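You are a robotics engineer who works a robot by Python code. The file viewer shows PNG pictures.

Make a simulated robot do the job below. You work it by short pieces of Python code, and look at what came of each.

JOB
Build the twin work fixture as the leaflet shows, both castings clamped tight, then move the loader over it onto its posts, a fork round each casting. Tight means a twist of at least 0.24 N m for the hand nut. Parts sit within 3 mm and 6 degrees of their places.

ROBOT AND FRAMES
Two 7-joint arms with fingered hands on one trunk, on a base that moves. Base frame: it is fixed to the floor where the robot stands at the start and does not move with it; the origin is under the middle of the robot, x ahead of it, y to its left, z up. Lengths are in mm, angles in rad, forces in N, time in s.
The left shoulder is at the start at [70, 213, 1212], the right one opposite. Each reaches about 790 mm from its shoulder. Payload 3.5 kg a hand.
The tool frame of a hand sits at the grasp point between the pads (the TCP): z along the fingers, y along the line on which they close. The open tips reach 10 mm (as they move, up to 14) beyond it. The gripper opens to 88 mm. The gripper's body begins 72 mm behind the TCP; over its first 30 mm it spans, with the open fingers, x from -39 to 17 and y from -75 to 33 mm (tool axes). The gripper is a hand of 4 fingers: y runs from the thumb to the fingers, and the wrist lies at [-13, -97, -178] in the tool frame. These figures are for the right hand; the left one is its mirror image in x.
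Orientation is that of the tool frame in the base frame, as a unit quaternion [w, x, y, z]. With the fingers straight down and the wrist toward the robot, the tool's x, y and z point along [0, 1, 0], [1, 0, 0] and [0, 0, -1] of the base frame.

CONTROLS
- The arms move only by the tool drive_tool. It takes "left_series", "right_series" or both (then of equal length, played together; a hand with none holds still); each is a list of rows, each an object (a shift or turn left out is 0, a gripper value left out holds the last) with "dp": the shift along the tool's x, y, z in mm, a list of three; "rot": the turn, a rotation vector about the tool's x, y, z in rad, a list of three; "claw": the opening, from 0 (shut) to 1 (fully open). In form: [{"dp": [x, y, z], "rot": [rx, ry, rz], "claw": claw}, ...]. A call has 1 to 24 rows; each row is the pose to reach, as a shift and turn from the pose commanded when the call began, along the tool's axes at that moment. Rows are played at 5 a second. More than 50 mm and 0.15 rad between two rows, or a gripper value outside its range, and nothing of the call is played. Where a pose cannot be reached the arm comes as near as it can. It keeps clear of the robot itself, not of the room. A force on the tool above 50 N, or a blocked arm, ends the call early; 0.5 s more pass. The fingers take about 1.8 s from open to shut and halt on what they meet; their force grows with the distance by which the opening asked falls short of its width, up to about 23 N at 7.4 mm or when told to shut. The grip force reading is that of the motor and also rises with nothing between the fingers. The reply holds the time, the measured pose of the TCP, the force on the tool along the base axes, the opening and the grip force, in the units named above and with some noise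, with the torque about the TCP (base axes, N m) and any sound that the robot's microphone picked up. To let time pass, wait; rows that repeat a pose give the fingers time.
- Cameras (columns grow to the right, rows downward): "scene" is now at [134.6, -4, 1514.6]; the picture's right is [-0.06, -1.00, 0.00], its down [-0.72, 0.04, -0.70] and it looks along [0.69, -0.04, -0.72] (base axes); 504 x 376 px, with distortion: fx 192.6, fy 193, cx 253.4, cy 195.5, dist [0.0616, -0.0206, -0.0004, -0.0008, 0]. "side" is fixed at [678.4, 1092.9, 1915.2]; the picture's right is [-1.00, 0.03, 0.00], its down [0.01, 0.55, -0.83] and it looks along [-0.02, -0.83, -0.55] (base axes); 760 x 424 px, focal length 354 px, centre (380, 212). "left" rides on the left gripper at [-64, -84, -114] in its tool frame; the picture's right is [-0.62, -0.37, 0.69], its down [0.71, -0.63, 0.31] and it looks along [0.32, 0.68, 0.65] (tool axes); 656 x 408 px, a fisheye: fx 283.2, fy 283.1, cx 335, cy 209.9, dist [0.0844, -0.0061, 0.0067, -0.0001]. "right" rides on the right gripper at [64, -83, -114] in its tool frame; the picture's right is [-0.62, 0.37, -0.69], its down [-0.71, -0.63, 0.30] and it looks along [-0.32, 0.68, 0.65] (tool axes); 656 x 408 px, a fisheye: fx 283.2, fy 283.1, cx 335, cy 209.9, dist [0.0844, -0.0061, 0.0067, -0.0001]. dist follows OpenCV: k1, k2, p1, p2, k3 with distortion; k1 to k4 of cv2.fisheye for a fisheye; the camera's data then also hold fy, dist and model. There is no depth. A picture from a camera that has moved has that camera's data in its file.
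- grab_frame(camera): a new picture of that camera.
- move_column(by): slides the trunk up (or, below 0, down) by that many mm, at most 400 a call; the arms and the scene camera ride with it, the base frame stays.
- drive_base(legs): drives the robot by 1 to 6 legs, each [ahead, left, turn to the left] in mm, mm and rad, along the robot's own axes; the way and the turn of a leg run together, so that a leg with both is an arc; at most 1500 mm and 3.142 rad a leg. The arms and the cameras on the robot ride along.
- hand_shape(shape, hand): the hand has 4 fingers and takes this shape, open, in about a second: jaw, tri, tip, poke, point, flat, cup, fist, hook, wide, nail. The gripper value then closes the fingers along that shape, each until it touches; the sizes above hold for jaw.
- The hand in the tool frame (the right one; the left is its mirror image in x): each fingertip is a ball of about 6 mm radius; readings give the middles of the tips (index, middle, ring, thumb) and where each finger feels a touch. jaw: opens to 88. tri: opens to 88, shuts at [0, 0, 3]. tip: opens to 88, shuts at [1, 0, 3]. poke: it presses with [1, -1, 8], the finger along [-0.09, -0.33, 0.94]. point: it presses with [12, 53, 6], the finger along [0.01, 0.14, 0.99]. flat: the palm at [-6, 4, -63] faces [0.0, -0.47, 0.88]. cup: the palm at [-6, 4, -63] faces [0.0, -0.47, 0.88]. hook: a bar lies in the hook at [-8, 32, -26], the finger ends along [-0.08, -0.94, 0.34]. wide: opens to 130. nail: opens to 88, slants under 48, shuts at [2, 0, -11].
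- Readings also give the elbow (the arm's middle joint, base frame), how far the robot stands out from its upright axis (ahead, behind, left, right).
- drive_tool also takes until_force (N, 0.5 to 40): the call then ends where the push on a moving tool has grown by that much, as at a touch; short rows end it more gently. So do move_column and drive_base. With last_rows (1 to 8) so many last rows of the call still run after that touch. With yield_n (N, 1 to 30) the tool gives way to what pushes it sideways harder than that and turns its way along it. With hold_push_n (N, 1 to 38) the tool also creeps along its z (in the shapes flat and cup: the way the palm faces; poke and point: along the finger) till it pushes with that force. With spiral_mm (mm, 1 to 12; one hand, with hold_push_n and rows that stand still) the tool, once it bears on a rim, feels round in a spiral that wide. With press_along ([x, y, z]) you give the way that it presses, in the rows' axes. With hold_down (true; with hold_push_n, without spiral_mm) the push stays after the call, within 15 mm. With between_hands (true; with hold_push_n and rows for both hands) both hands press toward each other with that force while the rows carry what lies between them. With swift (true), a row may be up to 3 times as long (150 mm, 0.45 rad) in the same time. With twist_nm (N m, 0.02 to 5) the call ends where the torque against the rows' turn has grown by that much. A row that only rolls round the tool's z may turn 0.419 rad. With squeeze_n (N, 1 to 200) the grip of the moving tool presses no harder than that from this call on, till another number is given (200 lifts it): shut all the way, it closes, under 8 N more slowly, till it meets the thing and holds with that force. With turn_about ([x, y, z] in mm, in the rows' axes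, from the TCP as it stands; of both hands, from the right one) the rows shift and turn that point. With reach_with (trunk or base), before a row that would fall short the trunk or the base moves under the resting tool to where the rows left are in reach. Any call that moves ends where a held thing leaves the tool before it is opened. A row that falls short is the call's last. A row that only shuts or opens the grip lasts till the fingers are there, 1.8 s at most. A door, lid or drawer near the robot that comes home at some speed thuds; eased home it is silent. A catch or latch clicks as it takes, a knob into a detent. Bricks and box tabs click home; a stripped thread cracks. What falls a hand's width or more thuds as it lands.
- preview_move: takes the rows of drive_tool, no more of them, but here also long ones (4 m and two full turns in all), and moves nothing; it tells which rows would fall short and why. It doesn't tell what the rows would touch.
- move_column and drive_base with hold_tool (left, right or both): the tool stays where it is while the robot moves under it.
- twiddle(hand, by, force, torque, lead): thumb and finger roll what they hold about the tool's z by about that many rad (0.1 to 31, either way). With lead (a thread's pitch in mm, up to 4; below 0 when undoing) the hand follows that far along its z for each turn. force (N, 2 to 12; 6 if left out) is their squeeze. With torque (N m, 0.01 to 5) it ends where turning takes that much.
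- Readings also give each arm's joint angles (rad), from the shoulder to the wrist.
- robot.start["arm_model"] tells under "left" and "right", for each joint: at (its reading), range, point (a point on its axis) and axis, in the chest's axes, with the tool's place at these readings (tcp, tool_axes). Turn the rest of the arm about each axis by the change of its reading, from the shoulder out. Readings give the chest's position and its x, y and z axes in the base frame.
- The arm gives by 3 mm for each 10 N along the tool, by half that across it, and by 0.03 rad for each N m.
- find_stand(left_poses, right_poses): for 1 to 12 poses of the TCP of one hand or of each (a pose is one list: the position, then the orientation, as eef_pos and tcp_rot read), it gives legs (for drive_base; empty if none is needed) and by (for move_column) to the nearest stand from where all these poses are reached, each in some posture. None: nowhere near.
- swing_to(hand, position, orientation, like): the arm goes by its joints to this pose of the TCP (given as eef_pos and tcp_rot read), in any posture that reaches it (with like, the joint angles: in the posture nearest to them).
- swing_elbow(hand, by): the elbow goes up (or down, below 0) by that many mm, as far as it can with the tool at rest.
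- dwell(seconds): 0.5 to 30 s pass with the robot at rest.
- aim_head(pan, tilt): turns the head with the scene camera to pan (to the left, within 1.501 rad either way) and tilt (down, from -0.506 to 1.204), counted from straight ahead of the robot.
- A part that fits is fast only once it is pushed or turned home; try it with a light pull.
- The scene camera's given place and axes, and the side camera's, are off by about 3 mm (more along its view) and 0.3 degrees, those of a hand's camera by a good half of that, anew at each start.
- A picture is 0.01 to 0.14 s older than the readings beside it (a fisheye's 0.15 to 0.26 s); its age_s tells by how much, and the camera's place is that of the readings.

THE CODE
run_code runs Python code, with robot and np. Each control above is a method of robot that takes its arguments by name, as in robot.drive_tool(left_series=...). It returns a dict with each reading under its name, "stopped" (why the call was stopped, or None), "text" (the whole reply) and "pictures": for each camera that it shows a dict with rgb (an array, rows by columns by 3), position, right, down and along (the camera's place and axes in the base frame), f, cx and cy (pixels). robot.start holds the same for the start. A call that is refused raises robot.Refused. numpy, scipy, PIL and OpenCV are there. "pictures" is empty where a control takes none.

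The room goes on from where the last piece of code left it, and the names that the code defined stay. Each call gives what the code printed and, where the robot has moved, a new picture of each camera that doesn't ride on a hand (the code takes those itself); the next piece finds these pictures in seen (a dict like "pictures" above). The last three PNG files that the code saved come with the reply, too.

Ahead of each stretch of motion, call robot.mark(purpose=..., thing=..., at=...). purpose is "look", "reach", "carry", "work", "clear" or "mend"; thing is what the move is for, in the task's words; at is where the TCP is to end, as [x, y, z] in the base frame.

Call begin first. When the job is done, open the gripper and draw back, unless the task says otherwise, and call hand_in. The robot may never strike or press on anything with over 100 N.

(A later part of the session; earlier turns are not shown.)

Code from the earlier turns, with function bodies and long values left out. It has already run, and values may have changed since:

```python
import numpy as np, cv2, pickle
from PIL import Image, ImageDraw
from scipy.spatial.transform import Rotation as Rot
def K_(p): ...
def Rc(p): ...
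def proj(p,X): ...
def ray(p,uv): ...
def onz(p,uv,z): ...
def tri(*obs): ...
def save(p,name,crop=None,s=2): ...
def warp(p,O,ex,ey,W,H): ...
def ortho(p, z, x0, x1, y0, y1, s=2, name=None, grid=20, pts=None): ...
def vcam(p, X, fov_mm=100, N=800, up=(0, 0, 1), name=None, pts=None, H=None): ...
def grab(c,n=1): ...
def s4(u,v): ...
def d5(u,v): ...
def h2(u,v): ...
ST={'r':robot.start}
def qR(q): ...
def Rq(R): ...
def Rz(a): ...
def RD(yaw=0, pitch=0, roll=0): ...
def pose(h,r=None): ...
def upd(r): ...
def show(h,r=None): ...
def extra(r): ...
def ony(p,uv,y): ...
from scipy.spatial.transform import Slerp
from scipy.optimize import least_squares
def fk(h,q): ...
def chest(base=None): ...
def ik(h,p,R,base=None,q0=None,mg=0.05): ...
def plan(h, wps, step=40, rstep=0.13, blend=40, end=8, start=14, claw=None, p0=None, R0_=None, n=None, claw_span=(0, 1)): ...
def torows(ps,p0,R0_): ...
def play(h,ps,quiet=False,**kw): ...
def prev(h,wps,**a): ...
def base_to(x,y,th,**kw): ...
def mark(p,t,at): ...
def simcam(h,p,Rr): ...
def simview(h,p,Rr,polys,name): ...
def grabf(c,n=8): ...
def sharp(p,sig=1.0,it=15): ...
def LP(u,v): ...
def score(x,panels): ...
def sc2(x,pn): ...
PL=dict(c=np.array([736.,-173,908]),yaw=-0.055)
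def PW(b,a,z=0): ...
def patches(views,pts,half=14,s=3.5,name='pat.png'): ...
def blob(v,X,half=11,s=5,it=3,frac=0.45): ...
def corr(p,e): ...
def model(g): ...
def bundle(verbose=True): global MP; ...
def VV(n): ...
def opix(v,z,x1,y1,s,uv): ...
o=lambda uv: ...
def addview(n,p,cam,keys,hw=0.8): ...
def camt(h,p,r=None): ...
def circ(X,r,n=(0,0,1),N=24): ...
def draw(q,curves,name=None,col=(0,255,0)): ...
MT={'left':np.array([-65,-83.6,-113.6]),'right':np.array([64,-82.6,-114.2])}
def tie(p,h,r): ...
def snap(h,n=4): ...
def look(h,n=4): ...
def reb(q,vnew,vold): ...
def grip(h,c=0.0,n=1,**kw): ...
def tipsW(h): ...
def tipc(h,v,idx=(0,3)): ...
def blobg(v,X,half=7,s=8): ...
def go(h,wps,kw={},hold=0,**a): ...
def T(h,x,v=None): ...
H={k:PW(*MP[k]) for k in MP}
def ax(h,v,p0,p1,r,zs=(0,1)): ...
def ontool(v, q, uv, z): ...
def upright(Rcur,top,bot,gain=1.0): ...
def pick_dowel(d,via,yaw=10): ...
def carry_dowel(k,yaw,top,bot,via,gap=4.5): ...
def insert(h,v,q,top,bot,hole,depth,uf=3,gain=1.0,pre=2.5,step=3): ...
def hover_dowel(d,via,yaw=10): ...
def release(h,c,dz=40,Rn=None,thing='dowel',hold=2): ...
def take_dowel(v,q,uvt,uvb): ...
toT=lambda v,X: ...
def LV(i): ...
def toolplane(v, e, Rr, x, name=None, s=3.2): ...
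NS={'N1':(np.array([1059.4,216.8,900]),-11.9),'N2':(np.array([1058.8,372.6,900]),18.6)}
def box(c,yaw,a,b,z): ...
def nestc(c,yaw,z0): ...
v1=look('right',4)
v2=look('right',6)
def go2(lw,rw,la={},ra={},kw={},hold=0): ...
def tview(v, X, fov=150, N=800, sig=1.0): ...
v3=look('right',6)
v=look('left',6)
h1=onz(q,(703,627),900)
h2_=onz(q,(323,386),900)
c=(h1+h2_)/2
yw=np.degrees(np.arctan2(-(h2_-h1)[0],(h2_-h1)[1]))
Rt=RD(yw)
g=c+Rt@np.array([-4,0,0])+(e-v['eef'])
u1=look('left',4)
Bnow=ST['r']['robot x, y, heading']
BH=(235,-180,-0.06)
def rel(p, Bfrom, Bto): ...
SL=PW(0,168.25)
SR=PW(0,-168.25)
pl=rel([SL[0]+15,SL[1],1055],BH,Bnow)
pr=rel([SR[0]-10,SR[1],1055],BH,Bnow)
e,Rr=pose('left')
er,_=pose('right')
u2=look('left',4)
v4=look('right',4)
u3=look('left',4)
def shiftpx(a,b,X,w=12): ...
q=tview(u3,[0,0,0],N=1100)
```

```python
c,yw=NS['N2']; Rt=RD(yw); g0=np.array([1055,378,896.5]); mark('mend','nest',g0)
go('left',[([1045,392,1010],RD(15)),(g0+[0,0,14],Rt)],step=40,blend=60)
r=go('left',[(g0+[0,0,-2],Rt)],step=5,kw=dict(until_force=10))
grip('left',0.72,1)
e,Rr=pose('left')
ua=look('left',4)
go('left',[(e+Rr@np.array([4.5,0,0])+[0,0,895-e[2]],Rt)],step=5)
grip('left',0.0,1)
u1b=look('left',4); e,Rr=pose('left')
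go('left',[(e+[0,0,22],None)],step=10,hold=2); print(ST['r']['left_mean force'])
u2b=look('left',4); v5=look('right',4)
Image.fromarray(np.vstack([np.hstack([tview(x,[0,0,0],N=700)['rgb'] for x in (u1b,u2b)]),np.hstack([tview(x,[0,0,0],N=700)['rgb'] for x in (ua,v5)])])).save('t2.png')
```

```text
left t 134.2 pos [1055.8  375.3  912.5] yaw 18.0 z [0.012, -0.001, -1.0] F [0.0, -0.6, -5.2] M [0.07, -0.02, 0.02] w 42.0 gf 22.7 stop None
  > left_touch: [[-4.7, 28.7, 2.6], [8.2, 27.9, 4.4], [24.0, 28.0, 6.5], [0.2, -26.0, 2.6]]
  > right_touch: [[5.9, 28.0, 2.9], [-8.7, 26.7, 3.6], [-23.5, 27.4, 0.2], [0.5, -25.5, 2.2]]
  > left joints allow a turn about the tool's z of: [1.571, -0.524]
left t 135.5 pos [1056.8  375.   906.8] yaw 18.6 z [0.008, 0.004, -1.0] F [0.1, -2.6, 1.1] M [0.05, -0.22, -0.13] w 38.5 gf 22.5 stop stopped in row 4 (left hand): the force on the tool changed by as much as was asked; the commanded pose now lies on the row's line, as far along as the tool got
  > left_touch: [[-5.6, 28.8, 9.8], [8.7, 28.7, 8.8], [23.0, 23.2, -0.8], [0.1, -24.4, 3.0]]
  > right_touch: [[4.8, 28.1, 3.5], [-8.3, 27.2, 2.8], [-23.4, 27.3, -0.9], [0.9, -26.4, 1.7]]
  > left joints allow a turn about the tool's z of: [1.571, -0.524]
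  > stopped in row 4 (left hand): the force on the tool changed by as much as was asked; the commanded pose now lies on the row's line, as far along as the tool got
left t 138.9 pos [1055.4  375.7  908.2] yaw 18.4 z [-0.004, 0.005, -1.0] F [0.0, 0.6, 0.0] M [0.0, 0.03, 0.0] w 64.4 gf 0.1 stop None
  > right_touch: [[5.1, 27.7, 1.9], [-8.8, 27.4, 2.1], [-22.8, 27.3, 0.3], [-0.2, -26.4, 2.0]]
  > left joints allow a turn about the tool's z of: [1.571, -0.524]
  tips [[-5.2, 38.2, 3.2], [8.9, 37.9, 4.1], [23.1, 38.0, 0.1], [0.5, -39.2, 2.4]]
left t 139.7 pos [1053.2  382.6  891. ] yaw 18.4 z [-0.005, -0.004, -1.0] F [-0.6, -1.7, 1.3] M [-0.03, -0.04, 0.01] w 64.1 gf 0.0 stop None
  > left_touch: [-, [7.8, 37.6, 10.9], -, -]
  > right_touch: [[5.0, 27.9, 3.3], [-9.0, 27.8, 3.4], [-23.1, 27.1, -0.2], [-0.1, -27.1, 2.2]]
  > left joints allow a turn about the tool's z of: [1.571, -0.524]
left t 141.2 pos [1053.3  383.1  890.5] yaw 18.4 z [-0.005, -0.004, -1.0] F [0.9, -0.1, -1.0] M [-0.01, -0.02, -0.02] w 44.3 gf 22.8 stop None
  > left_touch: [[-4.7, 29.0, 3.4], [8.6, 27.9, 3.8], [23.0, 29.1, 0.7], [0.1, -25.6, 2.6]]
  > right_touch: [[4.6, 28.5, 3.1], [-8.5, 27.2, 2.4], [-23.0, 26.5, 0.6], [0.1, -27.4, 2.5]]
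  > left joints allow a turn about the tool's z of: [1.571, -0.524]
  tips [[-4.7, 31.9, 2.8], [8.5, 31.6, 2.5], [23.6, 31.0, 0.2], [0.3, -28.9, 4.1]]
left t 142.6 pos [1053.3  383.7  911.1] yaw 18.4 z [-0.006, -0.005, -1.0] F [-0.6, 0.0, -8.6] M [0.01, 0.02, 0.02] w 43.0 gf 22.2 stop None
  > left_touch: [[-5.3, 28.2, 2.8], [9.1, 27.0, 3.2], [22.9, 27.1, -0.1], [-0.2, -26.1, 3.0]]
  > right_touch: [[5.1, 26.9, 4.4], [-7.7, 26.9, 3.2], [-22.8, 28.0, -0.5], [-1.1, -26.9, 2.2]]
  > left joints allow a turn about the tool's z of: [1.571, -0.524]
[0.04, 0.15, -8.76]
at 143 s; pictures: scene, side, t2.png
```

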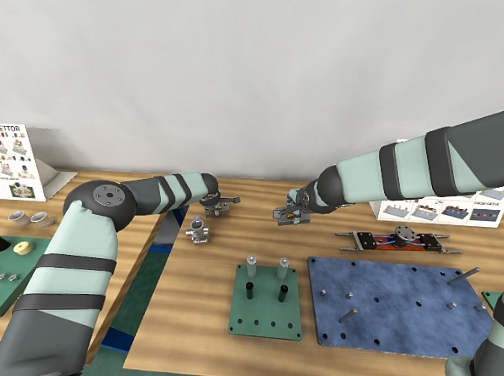

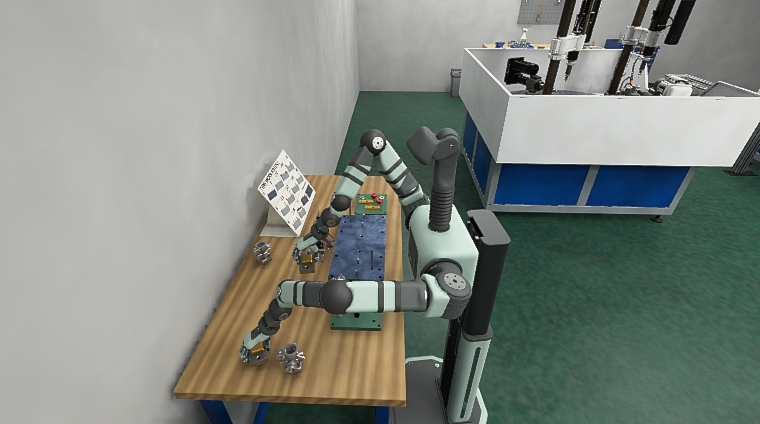

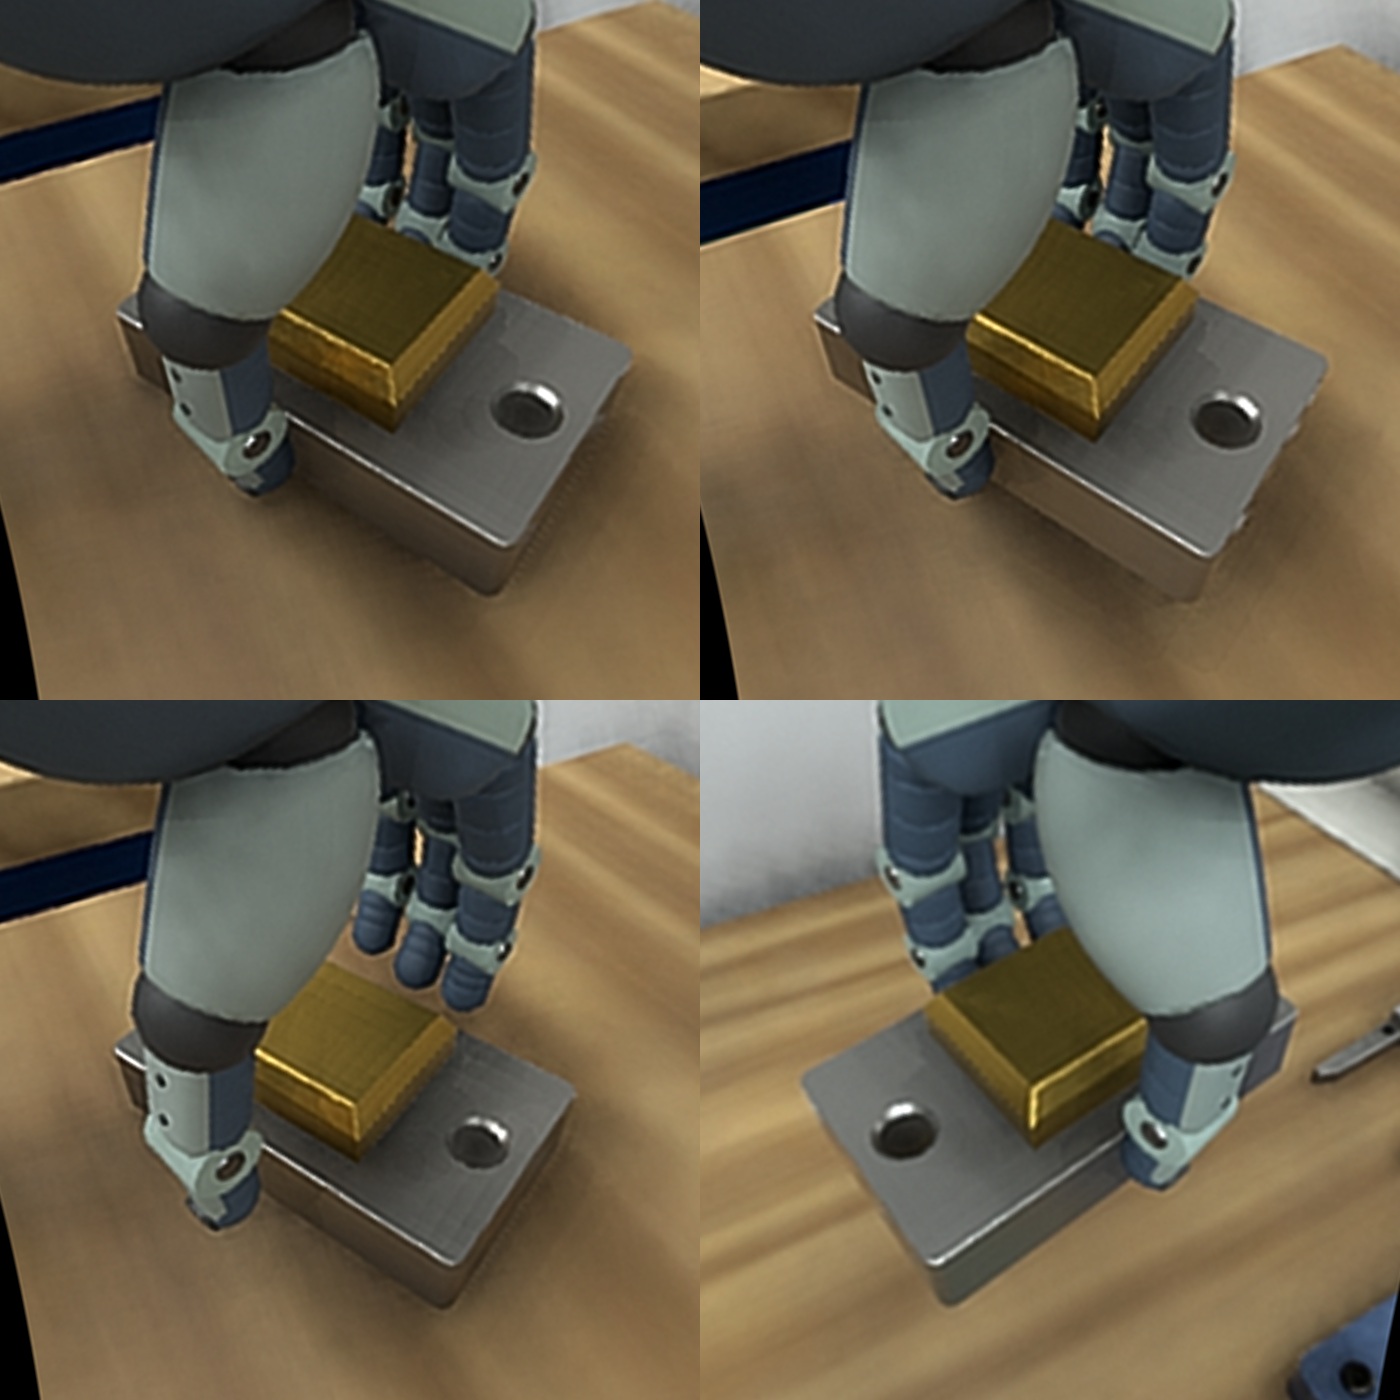

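```python
def nestfit(v,q,hole,cn,cf,cb):
    pass
for nm,vv,uv,sg in [('u1',u1,(481,420),1),('u1b',u1b,(526,409),1),('v1',v1,(197,414),-1)]:
    qq=tview(vv,[0,0,0],N=700); 
    X=onz(qq,uv,900); print(nm,toT(vv,X),'centre x',toT(vv,X)[0]+36*sg, 'eef',vv['eef'])
upd(robot.dwell(seconds=0.5)); print(ST['r']['left_touch'],ST['r']['left_moment'],ST['r']['right_moment'])
u3b=look('left',4)
print(shiftpx(u2b,u3b,[-38,0,-8]),shiftpx(u2b,u3b,[-20,-17,-18]))
Image.fromarray(np.hstack([tview(x,[0,0,0],N=700)['rgb'] for x in (u2b,u3b)])).save('t2.png')
```

```text
u1 [-33.17  -2.43  -4.6 ] centre x 2.832420144306198 eef [1060.   369.5  895.4]
u1b [-39.73   1.26  -9.41] centre x -3.729278318335666 eef [1053.3  383.1  890.5]
v1 [35.64  1.45 -4.11] centre x -0.358058487636157 eef [1058.1  218.5  895.9]
[[-4.1, 27.9, 3.1], [8.9, 27.6, 3.7], [23.2, 26.6, -0.3], [-0.1, -26.4, 3.1]] [0.04, 0.01, -0.03] [0.02, -0.01, -0.02]
[-0.02 -0.01] [-0.13  0.14]
at 143 s; pictures: scene, side, t2.png
```

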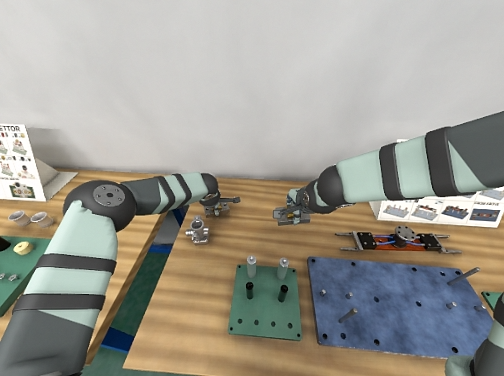

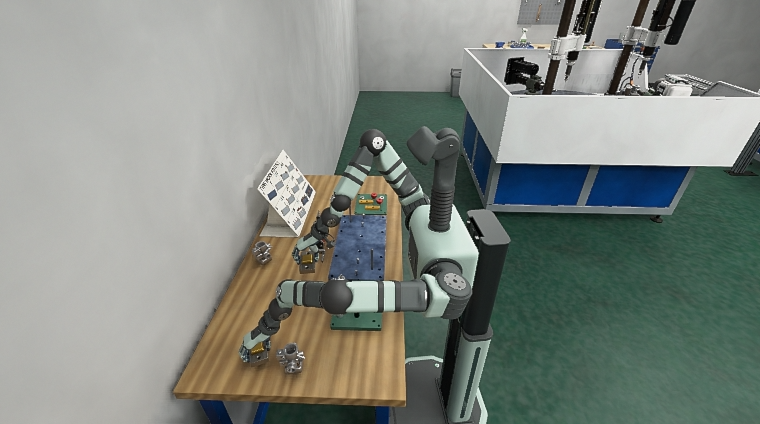

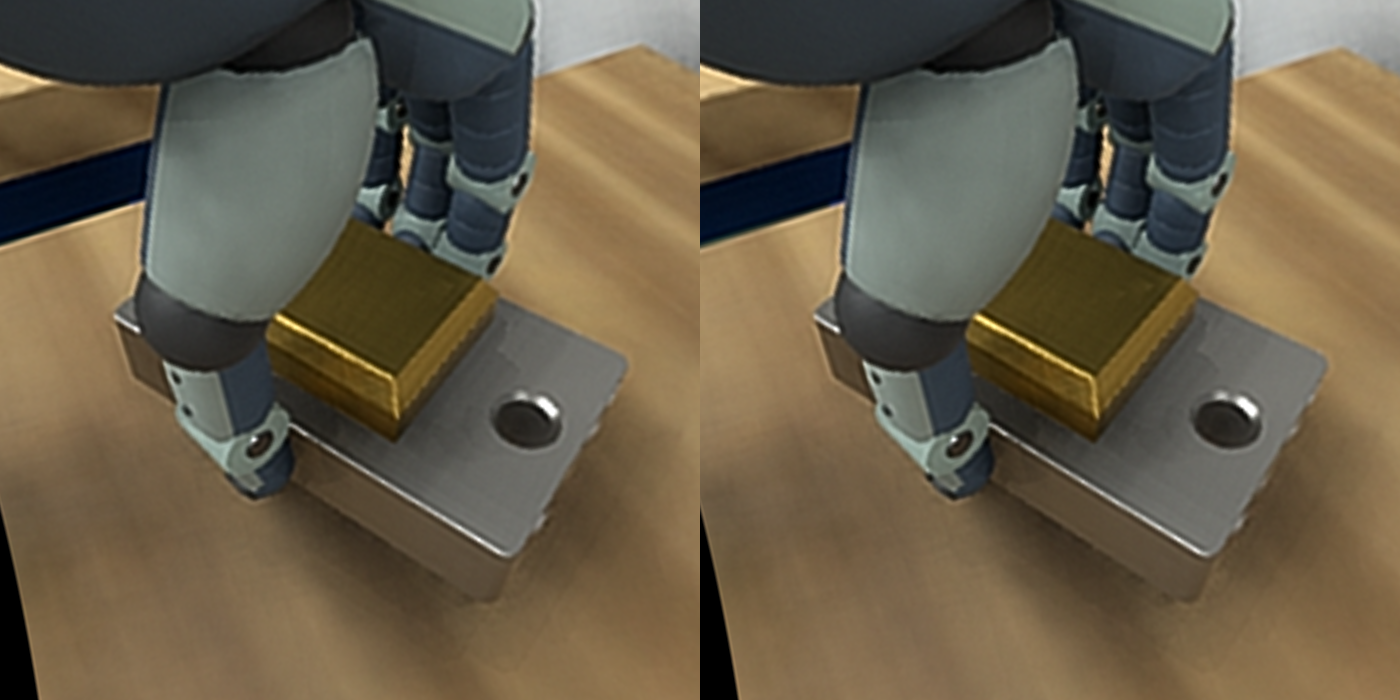

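```python
e,Rr=pose('left'); mark('carry','nests',pl)
go('left',[(e+[0,0,85],None),(pl+[60,-10,0],RD(10)),(pl,RD(4.5))],step=34)
mark('carry','nests',[SL[0]+15,SL[1],1055])
base_to(*BH); show('left'); show('right')
u4=look('left',6); v6=look('right',6)
print(shiftpx(u3b,u4,[-38,0,-8]),shiftpx(v5,v6,[34,0,-4]))
QL=tview(u4,[0,0,0],N=800); QR=tview(v6,[0,0,0],N=800)
Image.fromarray(np.hstack([QL['rgb'],QR['rgb']])).save('t2.png')
```

```text
left t 146.3 pos [ 913.8  454.2 1054.4] yaw 4.6 z [0.004, -0.004, -1.0] F [0.1, -0.7, -8.7] M [0.04, 0.03, 0.03] w 42.4 gf 22.8 stop None
  > left_touch: [[-5.5, 27.2, 3.2], [8.9, 27.9, 2.3], [22.8, 26.8, -0.7], [-0.4, -25.5, 3.3]]
  > right_touch: [[4.8, 26.9, 3.4], [-9.3, 27.2, 3.6], [-22.8, 26.7, 0.3], [1.1, -27.1, 1.8]]
  > left joints allow a turn about the tool's z of: [3.84, -2.094]
base [239.3, -170.9, -0.056] None
  > left_touch: [[-6.4, 28.3, 2.1], [8.5, 27.7, 3.6], [22.8, 28.1, -0.1], [1.6, -26.2, 2.3]]
  > right_touch: [[5.0, 27.4, 4.0], [-9.0, 26.3, 3.1], [-23.6, 27.3, -0.2], [0.5, -27.2, 2.1]]
left t 149.4 pos [ 760.1   -2.3 1055. ] yaw -3.3 z [0.004, -0.004, -1.0] F [-0.1, -0.1, -9.1] M [0.04, 0.01, 0.03] w 42.4 gf 23.1 stop None
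right t 149.4 pos [ 717.4 -338.8 1055.7] yaw -3.3 z [0.006, -0.0, -1.0] F [-0.2, -0.9, -9.4] M [0.02, -0.02, 0.0] w 42.0 gf 22.5 stop None
[3.81 3.52] [-0.8  -0.34]
at 149 s; pictures: scene, side, t2.png
```

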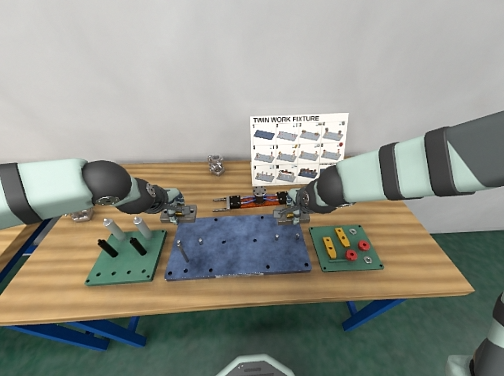

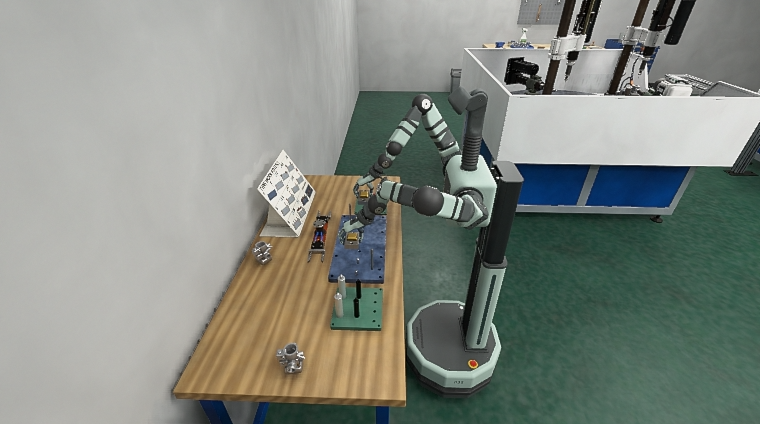

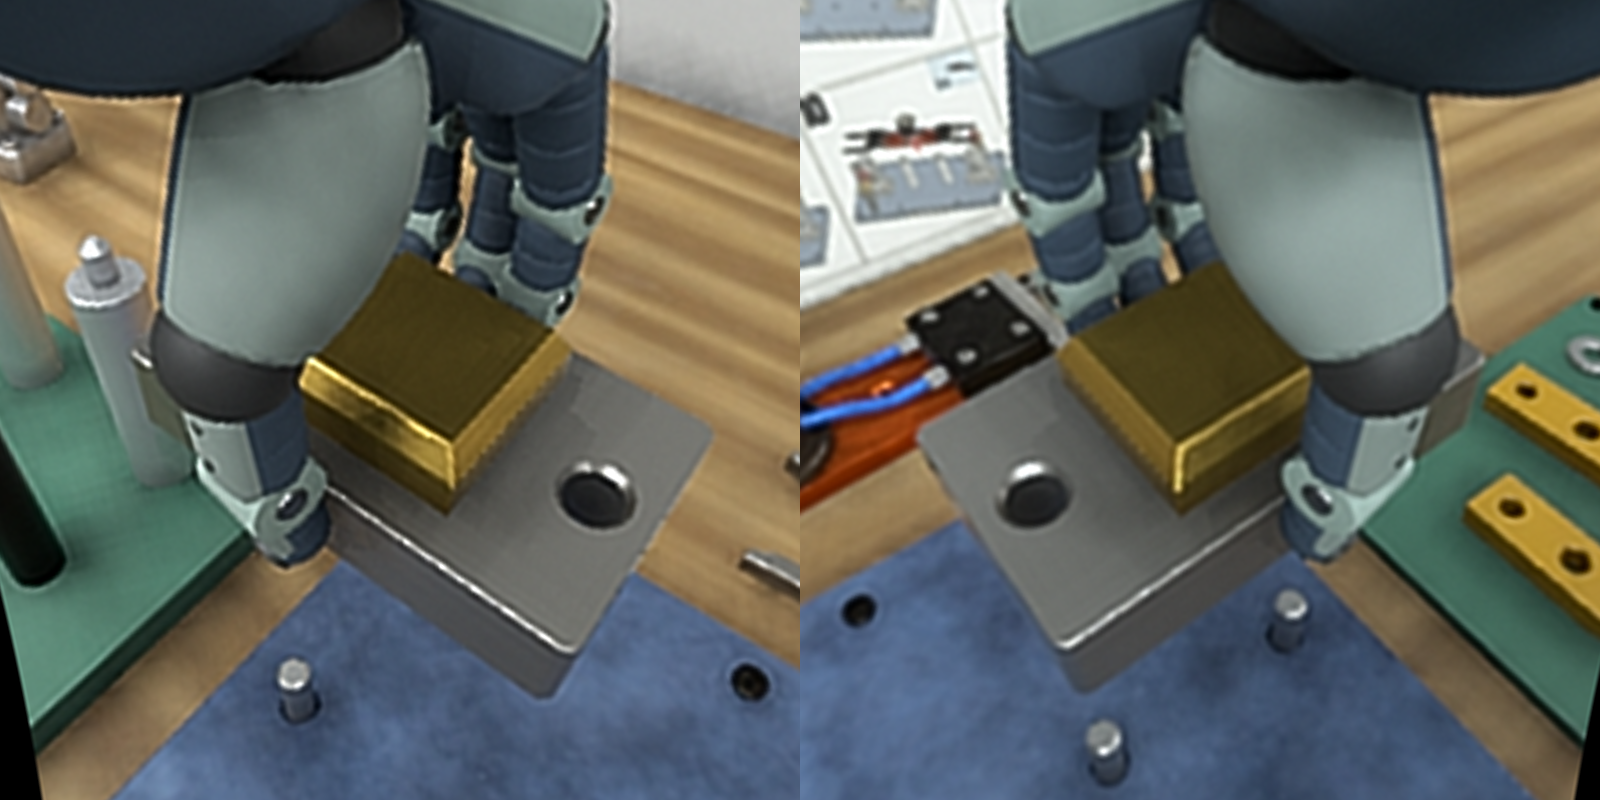

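```python
def nest_model(v,q,uv,sg):
    zs=[900,900,900,912,900,900,882]
    X=np.array([onz(q,a,z) for a,z in zip(uv,zs)])
    ex_=X[5]-X[1]; ex_[2]=0; ex_/=np.linalg.norm(ex_)   # from the near end to the far end
    return X,ex_
qLr=tview(u1b,[0,0,0],N=700); qRr=vcam(sharp(v1,1.0,12),T('right',[0,0,0],v1),150,800)
XL,exL=nest_model(u1b,qLr,[(526,409),(505,548),(632,358),(391,368),(397,432),(119,313),(488,596)],1)
XR,exR=nest_model(v1,qRr,[(225,475),(262,629),(112,412),(383,429),(383,497),(681,357),(275,683)],-1)
def objframe(X,ex_,sg):
    # object axes like the tool's: x long axis, y across, z down; origin = middle of the bottom face
    x=ex_*sg; z=np.array([0,0,-1.]); y=np.cross(z,x); Ro=np.c_[x,y,z]; o=X[0]+36*ex_; o[2]=882
    return (X-o)@Ro,o,Ro
ML,oL,RoL=objframe(XL,exL,1); MRr,oR,RoR=objframe(XR,exR,-1); print(ML); print(MRr)
def fitpose(v,q,M,uv,t0,R0_,prior=None,sig=2.0):
    def f(x):
        Rm=Rot.from_rotvec(x[3:]*1e-2).as_matrix()@R0_; P=(M@Rm.T+x[:3])@v['Rt'].T+v['eef']
        r=((proj(q,P)-np.array(uv))/sig).ravel()
        return np.r_[r,prior(x[:3],Rm)] if prior else r
    s=least_squares(f,np.r_[t0,0,0,0]); Rm=Rot.from_rotvec(s.x[3:]*1e-2).as_matrix()@R0_
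    print('t',s.x[:3],'rot deg',np.degrees(Rot.from_matrix(Rm).as_rotvec()),'rms px',np.sqrt(np.mean(s.fun[:2*len(uv)]**2))*sig,'sd',np.sqrt(np.diag(np.linalg.inv(s.jac.T@s.jac))))
    return s.x[:3],Rm
tL0,RL0=toT(u1b,oL),u1b['Rt'].T@RoL; tR0,RR0=toT(v1,oR),v1['Rt'].T@RoR; print(tL0,np.degrees(Rot.from_matrix(RL0).as_rotvec()),tR0,np.degrees(Rot.from_matrix(RR0).as_rotvec()))
tL,RL=fitpose(u4,QL,ML,[(596,493),(568,654),(712,432),(447,440),(447,514),(135,352),(545,698)],tL0,RL0,lambda t,Rm:[(t[1]-tL0[1])/0.8])
tR,RR=fitpose(v6,QR,MRr,[(234,493),(266,646),(117,433),(382,443),(383,514),(681,360),(286,693)],tR0,RR0,lambda t,Rm:[(t[1]-tR0[1])/0.8])
def nest_wire(v,t,Rm):
    W=lambda P: (np.asarray(P,float)@Rm.T+t)@v['Rt'].T+v['eef']
    b=lambda a,c,z:[[a,c,z],[a,-c,z],[-a,-c,z],[-a,c,z],[a,c,z]]
    return [W(b(47,25.5,0)),W(b(47,25.5,-18)),W(b(16,16,-30)),W(circ([36,0,-18],6.5)),W(circ([-36,0,-18],6.5))]
dw=[circ(H[k]+[0,0,z],5) for z in (0,22) for k in ('H0','H1','H4','H5')]
Image.fromarray(np.hstack([draw(QL,nest_wire(u4,tL,RL)+dw),draw(QR,nest_wire(v6,tR,RR)+dw)])).save('t2.png')
```

```text
[[-36.    -0.   -18.  ]
 [-45.86 -26.8  -18.  ]
 [-46.92  23.44 -18.  ]
 [-16.02 -15.26 -30.  ]
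 [-19.85 -18.16 -18.  ]
 [ 43.17 -26.8  -18.  ]
 [-45.7  -26.76   0.  ]]
[[ 36.     0.   -18.  ]
 [ 45.55 -27.82 -18.  ]
 [ 45.08  24.63 -18.  ]
 [ 14.91 -16.23 -30.  ]
 [ 17.67 -19.65 -18.  ]
 [-46.66 -27.82 -18.  ]
 [ 45.73 -27.92   0.  ]]
[-3.7   0.23  8.51] [-0.3   0.13 -1.8 ] [-0.16  1.31 13.9 ] [-0.09  0.01 -0.15]
t [-2.94 -0.55  9.88] rot deg [-1.07  4.54 -0.94] rms px 2.1992628716843456 sd [0.26 0.36 0.46 1.15 0.92 0.52]
t [-0.95  0.94 16.87] rot deg [ 0.41 -2.62 -0.35] rms px 1.9097252117864971 sd [0.3  0.39 0.5  1.2  0.92 0.52]
at 149 s; pictures: t2.png
```

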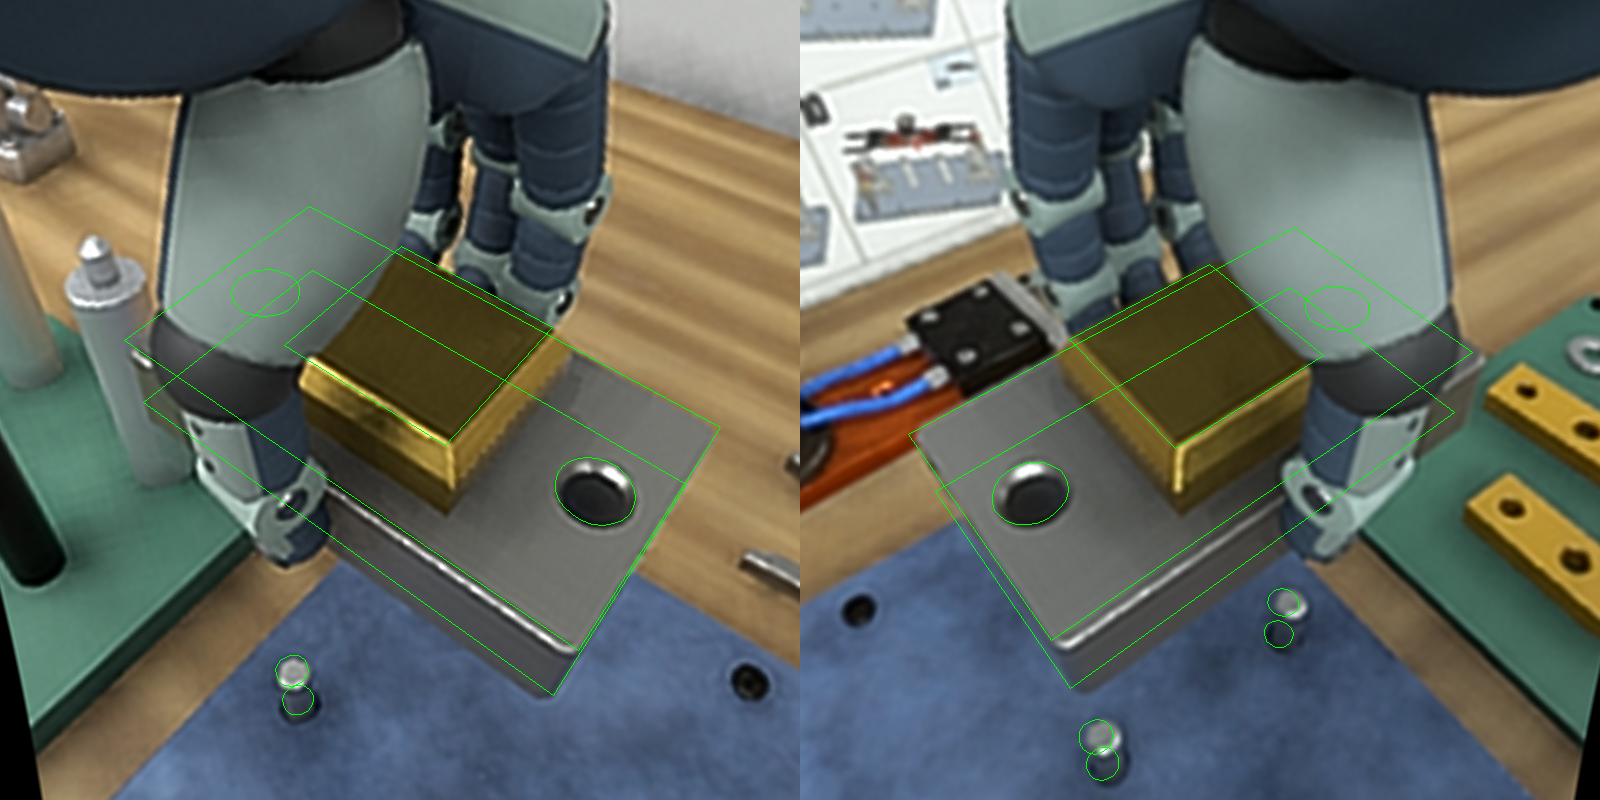

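```python
# left model rescaled: its fingertip touch showed the height reading 1.9 mm low
camL=MT['left']; kL=(114-7.5)/(114-9.4)
tL=camL+(tL-camL)*kL+np.array([0,-0.7,0]); tR=tR+np.array([0,-0.6,0]); print(tL,tR)
PY=np.degrees(PL['yaw'])
def place_pose(Ow,Rw,t,Rm):
    Rt=Rw@Rm.T; return Ow-Rt@t,Rt
pL,RtL=place_pose(SL+[0,0,29],RD(PY),tL,RL); pR,RtR=place_pose(SR+[0,0,29],RD(PY),tR,RR)
mark('carry','nests',pL-[0,0,29])
go2([(pL+[4,0,50],RtL),(pL,RtL)],[(pR+[-4,0,50],RtR),(pR,RtR)],la=dict(step=26),ra=dict(step=26),hold=2)
u5=look('left',6); v7=look('right',6)
QL=tview(u5,[0,0,0],N=800); QR=tview(v7,[0,0,0],N=800)
Image.fromarray(np.hstack([draw(QL,nest_wire(u5,tL,RL)),draw(QR,nest_wire(v7,tR,RR))])).save('t2.png')
Image.fromarray(np.vstack([draw(x,[circ(H[k],5.5) for k in H]+dw) for x in (u5,v7)])).resize((1312,1632)).save('t.png')
```

```text
[-1.81  0.26 12.12] [-0.95  0.34 16.87]
left t 151.2 pos [746.7  -4.2 943.4] yaw -4.4 z [-0.023, -0.076, -0.997] F [-0.7, 0.1, -8.5] M [0.02, -0.01, 0.04] w 42.4 gf 22.6 stop None
right t 151.2 pos [ 727.5 -341.   947.8] yaw -3.7 z [0.011, 0.043, -0.999] F [-0.4, -0.7, -9.7] M [-0.02, 0.01, 0.01] w 42.0 gf 23.1 stop None
  > left_touch: [[-5.3, 28.2, 2.0], [9.1, 28.1, 3.0], [22.8, 28.0, 0.5], [0.6, -26.4, 3.2]]
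  > right_touch: [[5.3, 27.4, 3.2], [-8.6, 26.7, 3.0], [-22.2, 27.0, -0.7], [0.5, -27.8, 1.8]]
  > left joints allow a turn about the tool's z of: [3.84, -3.84]
  > right joints allow a turn about the tool's z of: [3.491, -3.84]
at 151 s; pictures: scene, side, t2.png, t.png
```

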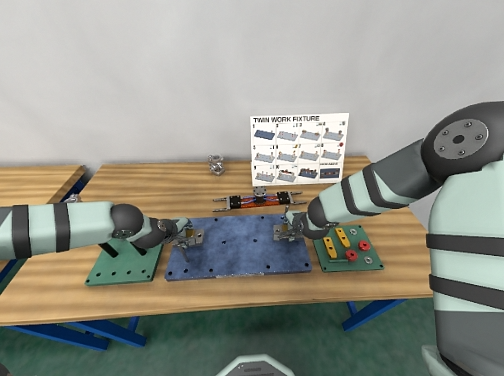

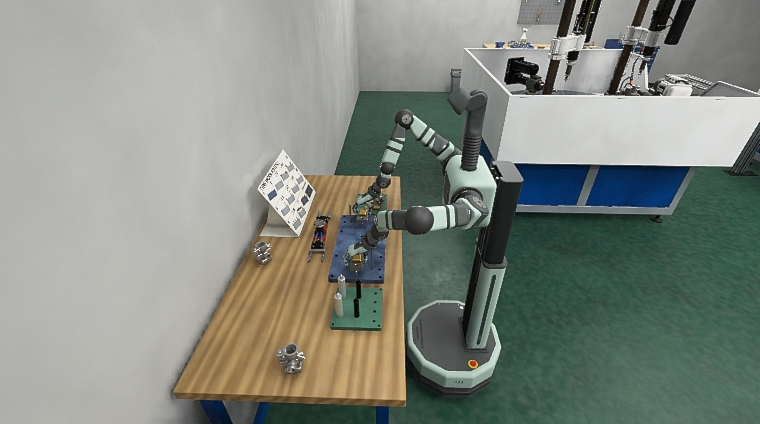

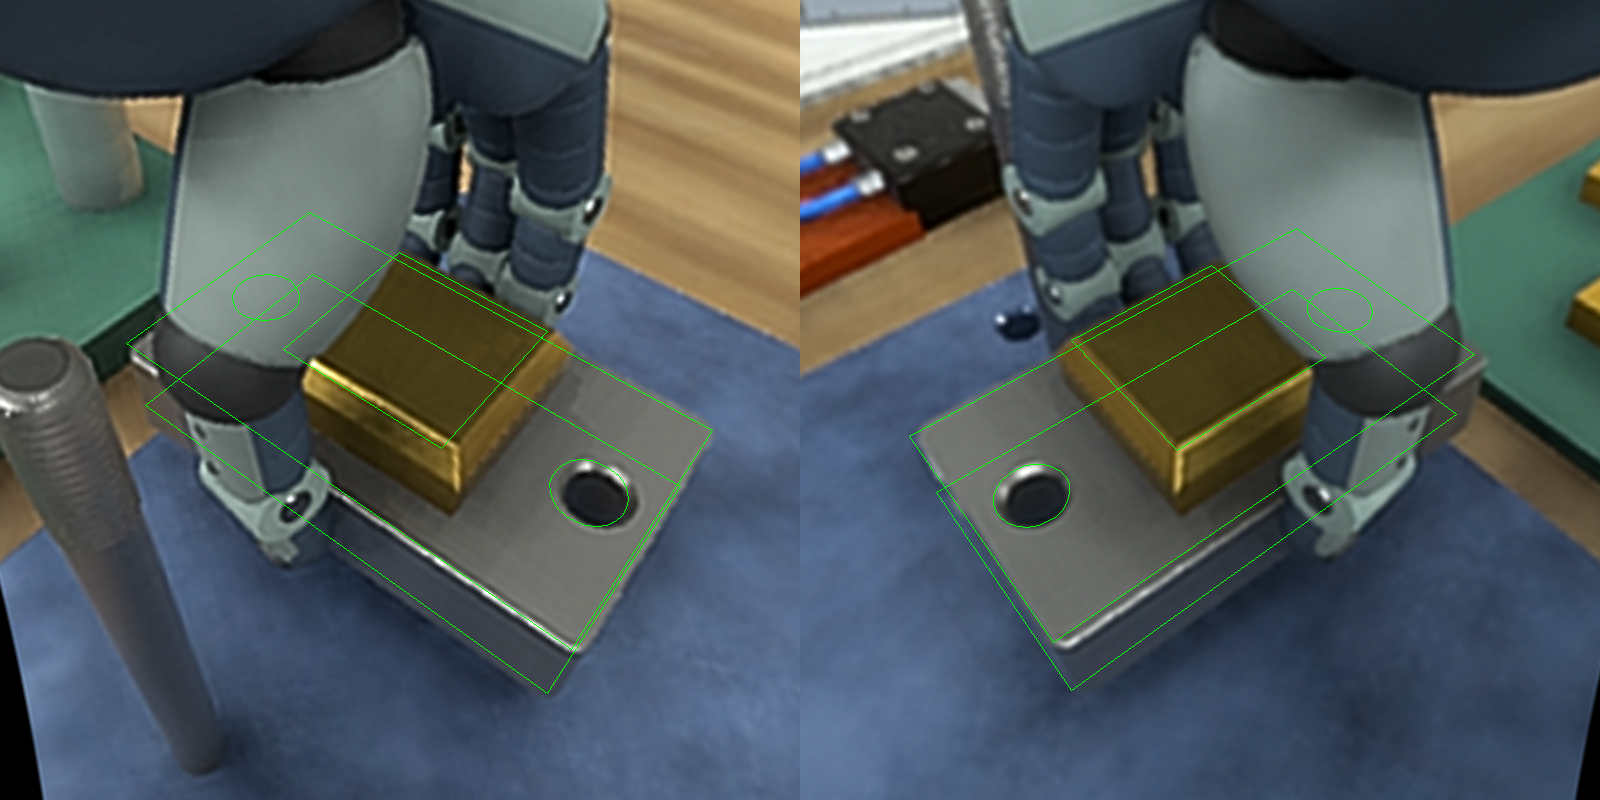

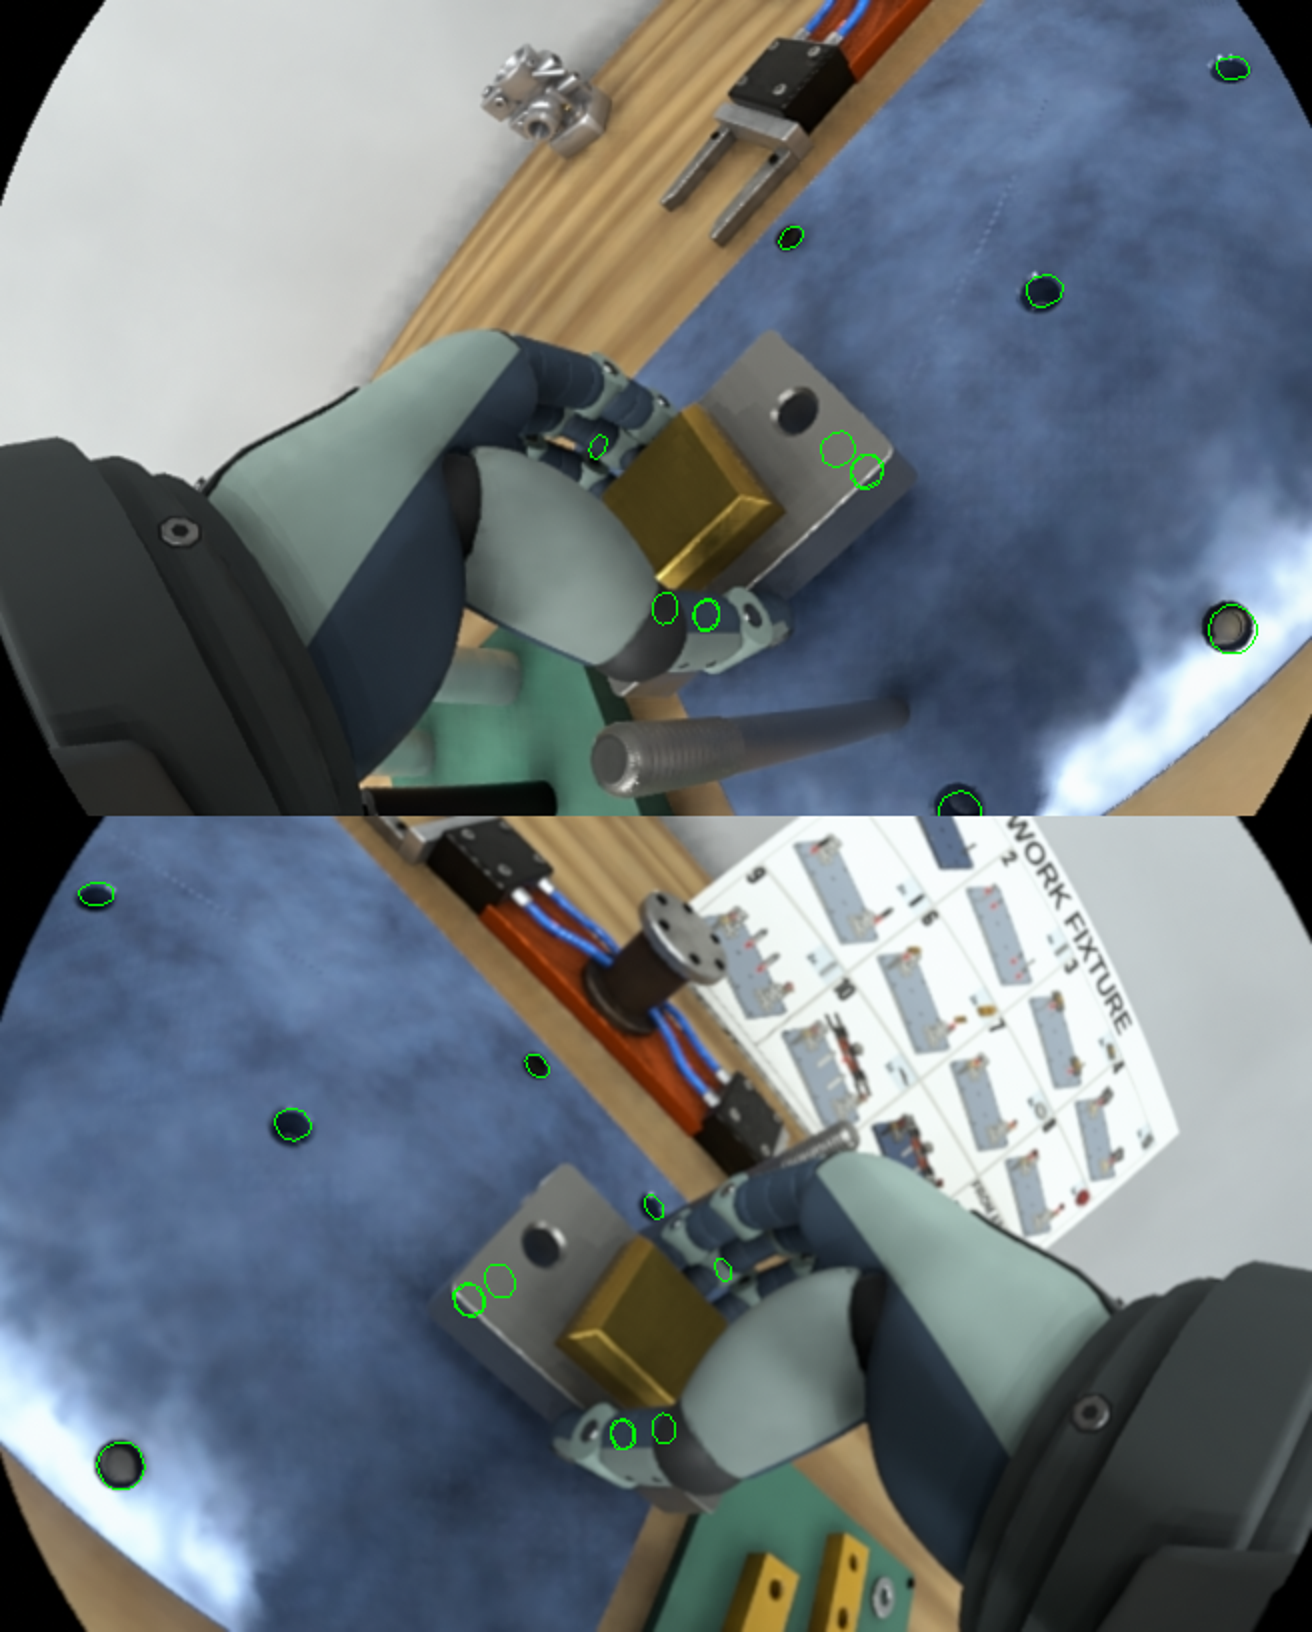

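```python
from scipy.ndimage import map_coordinates
from scipy.optimize import minimize
def rim(v,X,r,half=12,s=6,ch=2,search=2.5,sign=0):
    X=np.array(X,float); n=int(2*half*s)
    a=warp(v,X+[half,half,0],[0,-1/s,0],[-1/s,0,0],n,n).astype(float)
    g=cv2.GaussianBlur(np.log(a[...,ch]+10),(0,0),1.5); t=np.linspace(0,2*np.pi,48,endpoint=False)
    def sc(p):
        f=lambda rr: map_coordinates(g,[n/2-(p[0]+rr*np.cos(t))*s,n/2-(p[1]+rr*np.sin(t))*s],order=1)
        d=f(r+0.6)-f(r-0.6); d=np.abs(d) if sign==0 else np.maximum(0,d*sign)
        return -np.sqrt(d+0.01).mean()
    G=[(sc((i,j)),i,j) for i in np.arange(-search,search+.1,0.5) for j in np.arange(-search,search+.1,0.5)]
    o=minimize(sc,min(G)[1:],method='Nelder-Mead',options=dict(xatol=0.02,initial_simplex=np.array(min(G)[1:])+np.array([[0,0],[.3,0],[0,.3]])))
    return X+[o.x[0],o.x[1],0]
RAD=lambda k: 5.6 if k[0] in 'FB' else (7.0 if k in ('H2','H3','K0','K1') else 6.3)
def locate(v,keys,name=None):
    keys=keys.split(); Xs=[rim(v,H[k],RAD(k),sign=1 if k[0] in 'FB' else 0) for k in keys]; uv=proj(v,Xs); P=np.array([H[k] for k in keys])
    w=np.array([0.4 if k[0] in 'FB' else 0.7 for k in keys])[:,None]
    def mv(x):
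        q=dict(v); dR=Rot.from_rotvec(x[3:]*1e-3).as_matrix(); q['position']=v['position']+x[:3]; M=Rc(v)@dR.T; q['right'],q['down'],q['along']=M
        if 'eef' in v: q['eef']=q['position']+dR@(v['eef']-v['position']); q['Rt']=dR@v['Rt']
        return q
    s=least_squares(lambda x: np.r_[((proj(mv(x),P)-uv)/w).ravel(),x[:3]/1.2,x[3:]/2.0],np.zeros(6),loss='soft_l1')
    q=mv(s.x); print('locate',s.x,'res mm',[(k,(onz(q,u,p[2])-p)[:2].round(1).tolist()) for k,u,p in zip(keys,uv,P)]); return q
u5c=locate(u5,'B1 F1 H2 H3'); v7c=locate(v7,'B2 F2 H3 H2 K1')
ML2=ML*kL; ML2[:,1]+=0.7; ML2[:,0]-=ML2[0,0]+36; MR2=MRr+[0,0.6,0]
tL,RL=fitpose(u5,QL,ML2,[(599,494),(574,653),(712,434),(452,442),(452,515),(135,354),(550,697)],tL,RL,lambda t,Rm:[(t[1]-0.6)/0.7])
tR,RR=fitpose(v7,QR,MR2,[(235,495),(266,647),(117,435),(382,444),(383,515),(682,360),(286,694)],tR,RR,lambda t,Rm:[(t[1]-0.3)/0.7])
for vv,t,Rm,ks in [(u5c,tL,RL,('H0','H1')),(v7c,tR,RR,('H4','H5'))]:
    print([T('',t+Rm@np.array([s*36,0,0]),vv)-H[k] for s,k in zip((1,-1),ks)])
```

```text
locate [-1.35 -0.36  0.35 -0.14  0.73 -0.29] res mm [('B1', [0.3, 0.2]), ('F1', [0.1, -0.1]), ('H2', [-1.0, 0.9]), ('H3', [-0.3, -0.3])]
locate [ 0.12 -0.81  1.11 -0.41 -0.17  0.86] res mm [('B2', [0.5, 0.3]), ('F2', [0.0, 0.1]), ('H3', [-1.0, -1.2]), ('H2', [0.1, -0.1]), ('K1', [-1.9, -0.4])]
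t [-2.62  0.24 12.64] rot deg [-0.31  5.06 -1.89] rms px 1.993062906891441 sd [0.25 0.35 0.46 1.13 0.91 0.53]
t [-0.91  0.05 16.92] rot deg [ 0.74 -2.76 -0.41] rms px 2.1150899309994426 sd [0.29 0.38 0.49 1.17 0.92 0.53]
[array([-0.96, -1.06, 29.56]), array([ 0.05, -0.87, 28.75])]
[array([ 2.3 ,  1.02, 29.72]), array([ 2.49,  1.25, 30.04])]
at 151 s; pictures: none, as the robot has not moved
```

```python
def aim(h,v,Ow,Rw,t,Rm):
    # pose (in reading coordinates) that brings the held thing's frame (t,Rm) to (Ow,Rw), from the located picture v
    p,Rt=place_pose(Ow,Rw,t,Rm); e,Rr=pose(h); return p+(e-v['eef']),Rt@v['Rt'].T@Rr
def down_rows(h,p,Rt,dz,step,first=2):
    e,Rr=pose(h); sl=Slerp([0,1],Rot.from_matrix(np.array([Rr,Rt])))
    ps=[[e+(p-e)*(i+1)/first,sl((i+1)/first).as_matrix(),None] for i in range(first)]
    n=int(np.ceil(dz/step)); return ps+[[p-[0,0,dz*(i+1)/n],Rt,None] for i in range(n)]
pL,RtL=aim('left',u5c,SL+[0,0,25.5],RD(PY),tL,RL); pR,RtR=aim('right',v7c,SR+[0,0,25.5],RD(PY),tR,RR)
a_=down_rows('left',pL,RtL,26,2.6); b_=down_rows('right',pR,RtR,26,2.6)
r=upd(robot.drive_tool(left_series=torows(a_,*pose('left')),right_series=torows(b_,*pose('right')),until_force=6))
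show('left');show('right');extra(r)
print('heights',T('left',tL)[2]-902.1,T('right',tR)[2]-902.1)
u6=look('left',4); v8=look('right',4)
Image.fromarray(np.hstack([draw(tview(u6,[0,0,0]),nest_wire(u6,tL,RL)),draw(tview(v8,[0,0,0]),nest_wire(v8,tR,RR))])).save('t2.png')
```

```text
left t 153.9 pos [746.7  -3.2 914.3] yaw -5.0 z [-0.014, -0.091, -0.996] F [1.2, 0.3, -7.8] M [0.0, -0.01, 0.02] w 42.3 gf 22.2 stop None
right t 153.9 pos [ 725.7 -341.3  919.2] yaw -3.7 z [0.013, 0.053, -0.998] F [3.6, 0.6, -5.1] M [0.06, 0.0, 0.09] w 42.3 gf 23.0 stop None
  > left_touch: [[-4.6, 28.6, 3.5], [7.9, 27.5, 4.1], [24.1, 26.5, 0.1], [0.4, -25.9, 2.3]]
  > right_touch: [[5.2, 27.6, 4.5], [-9.2, 27.1, 3.0], [-23.3, 27.3, -0.4], [0.0, -27.3, 1.8]]
  > left joints allow a turn about the tool's z of: [3.84, -3.84]
  > right joints allow a turn about the tool's z of: [3.491, -3.84]
heights -0.1488754626326454 0.15449012499902892
at 154 s; pictures: scene, side, t2.png
```

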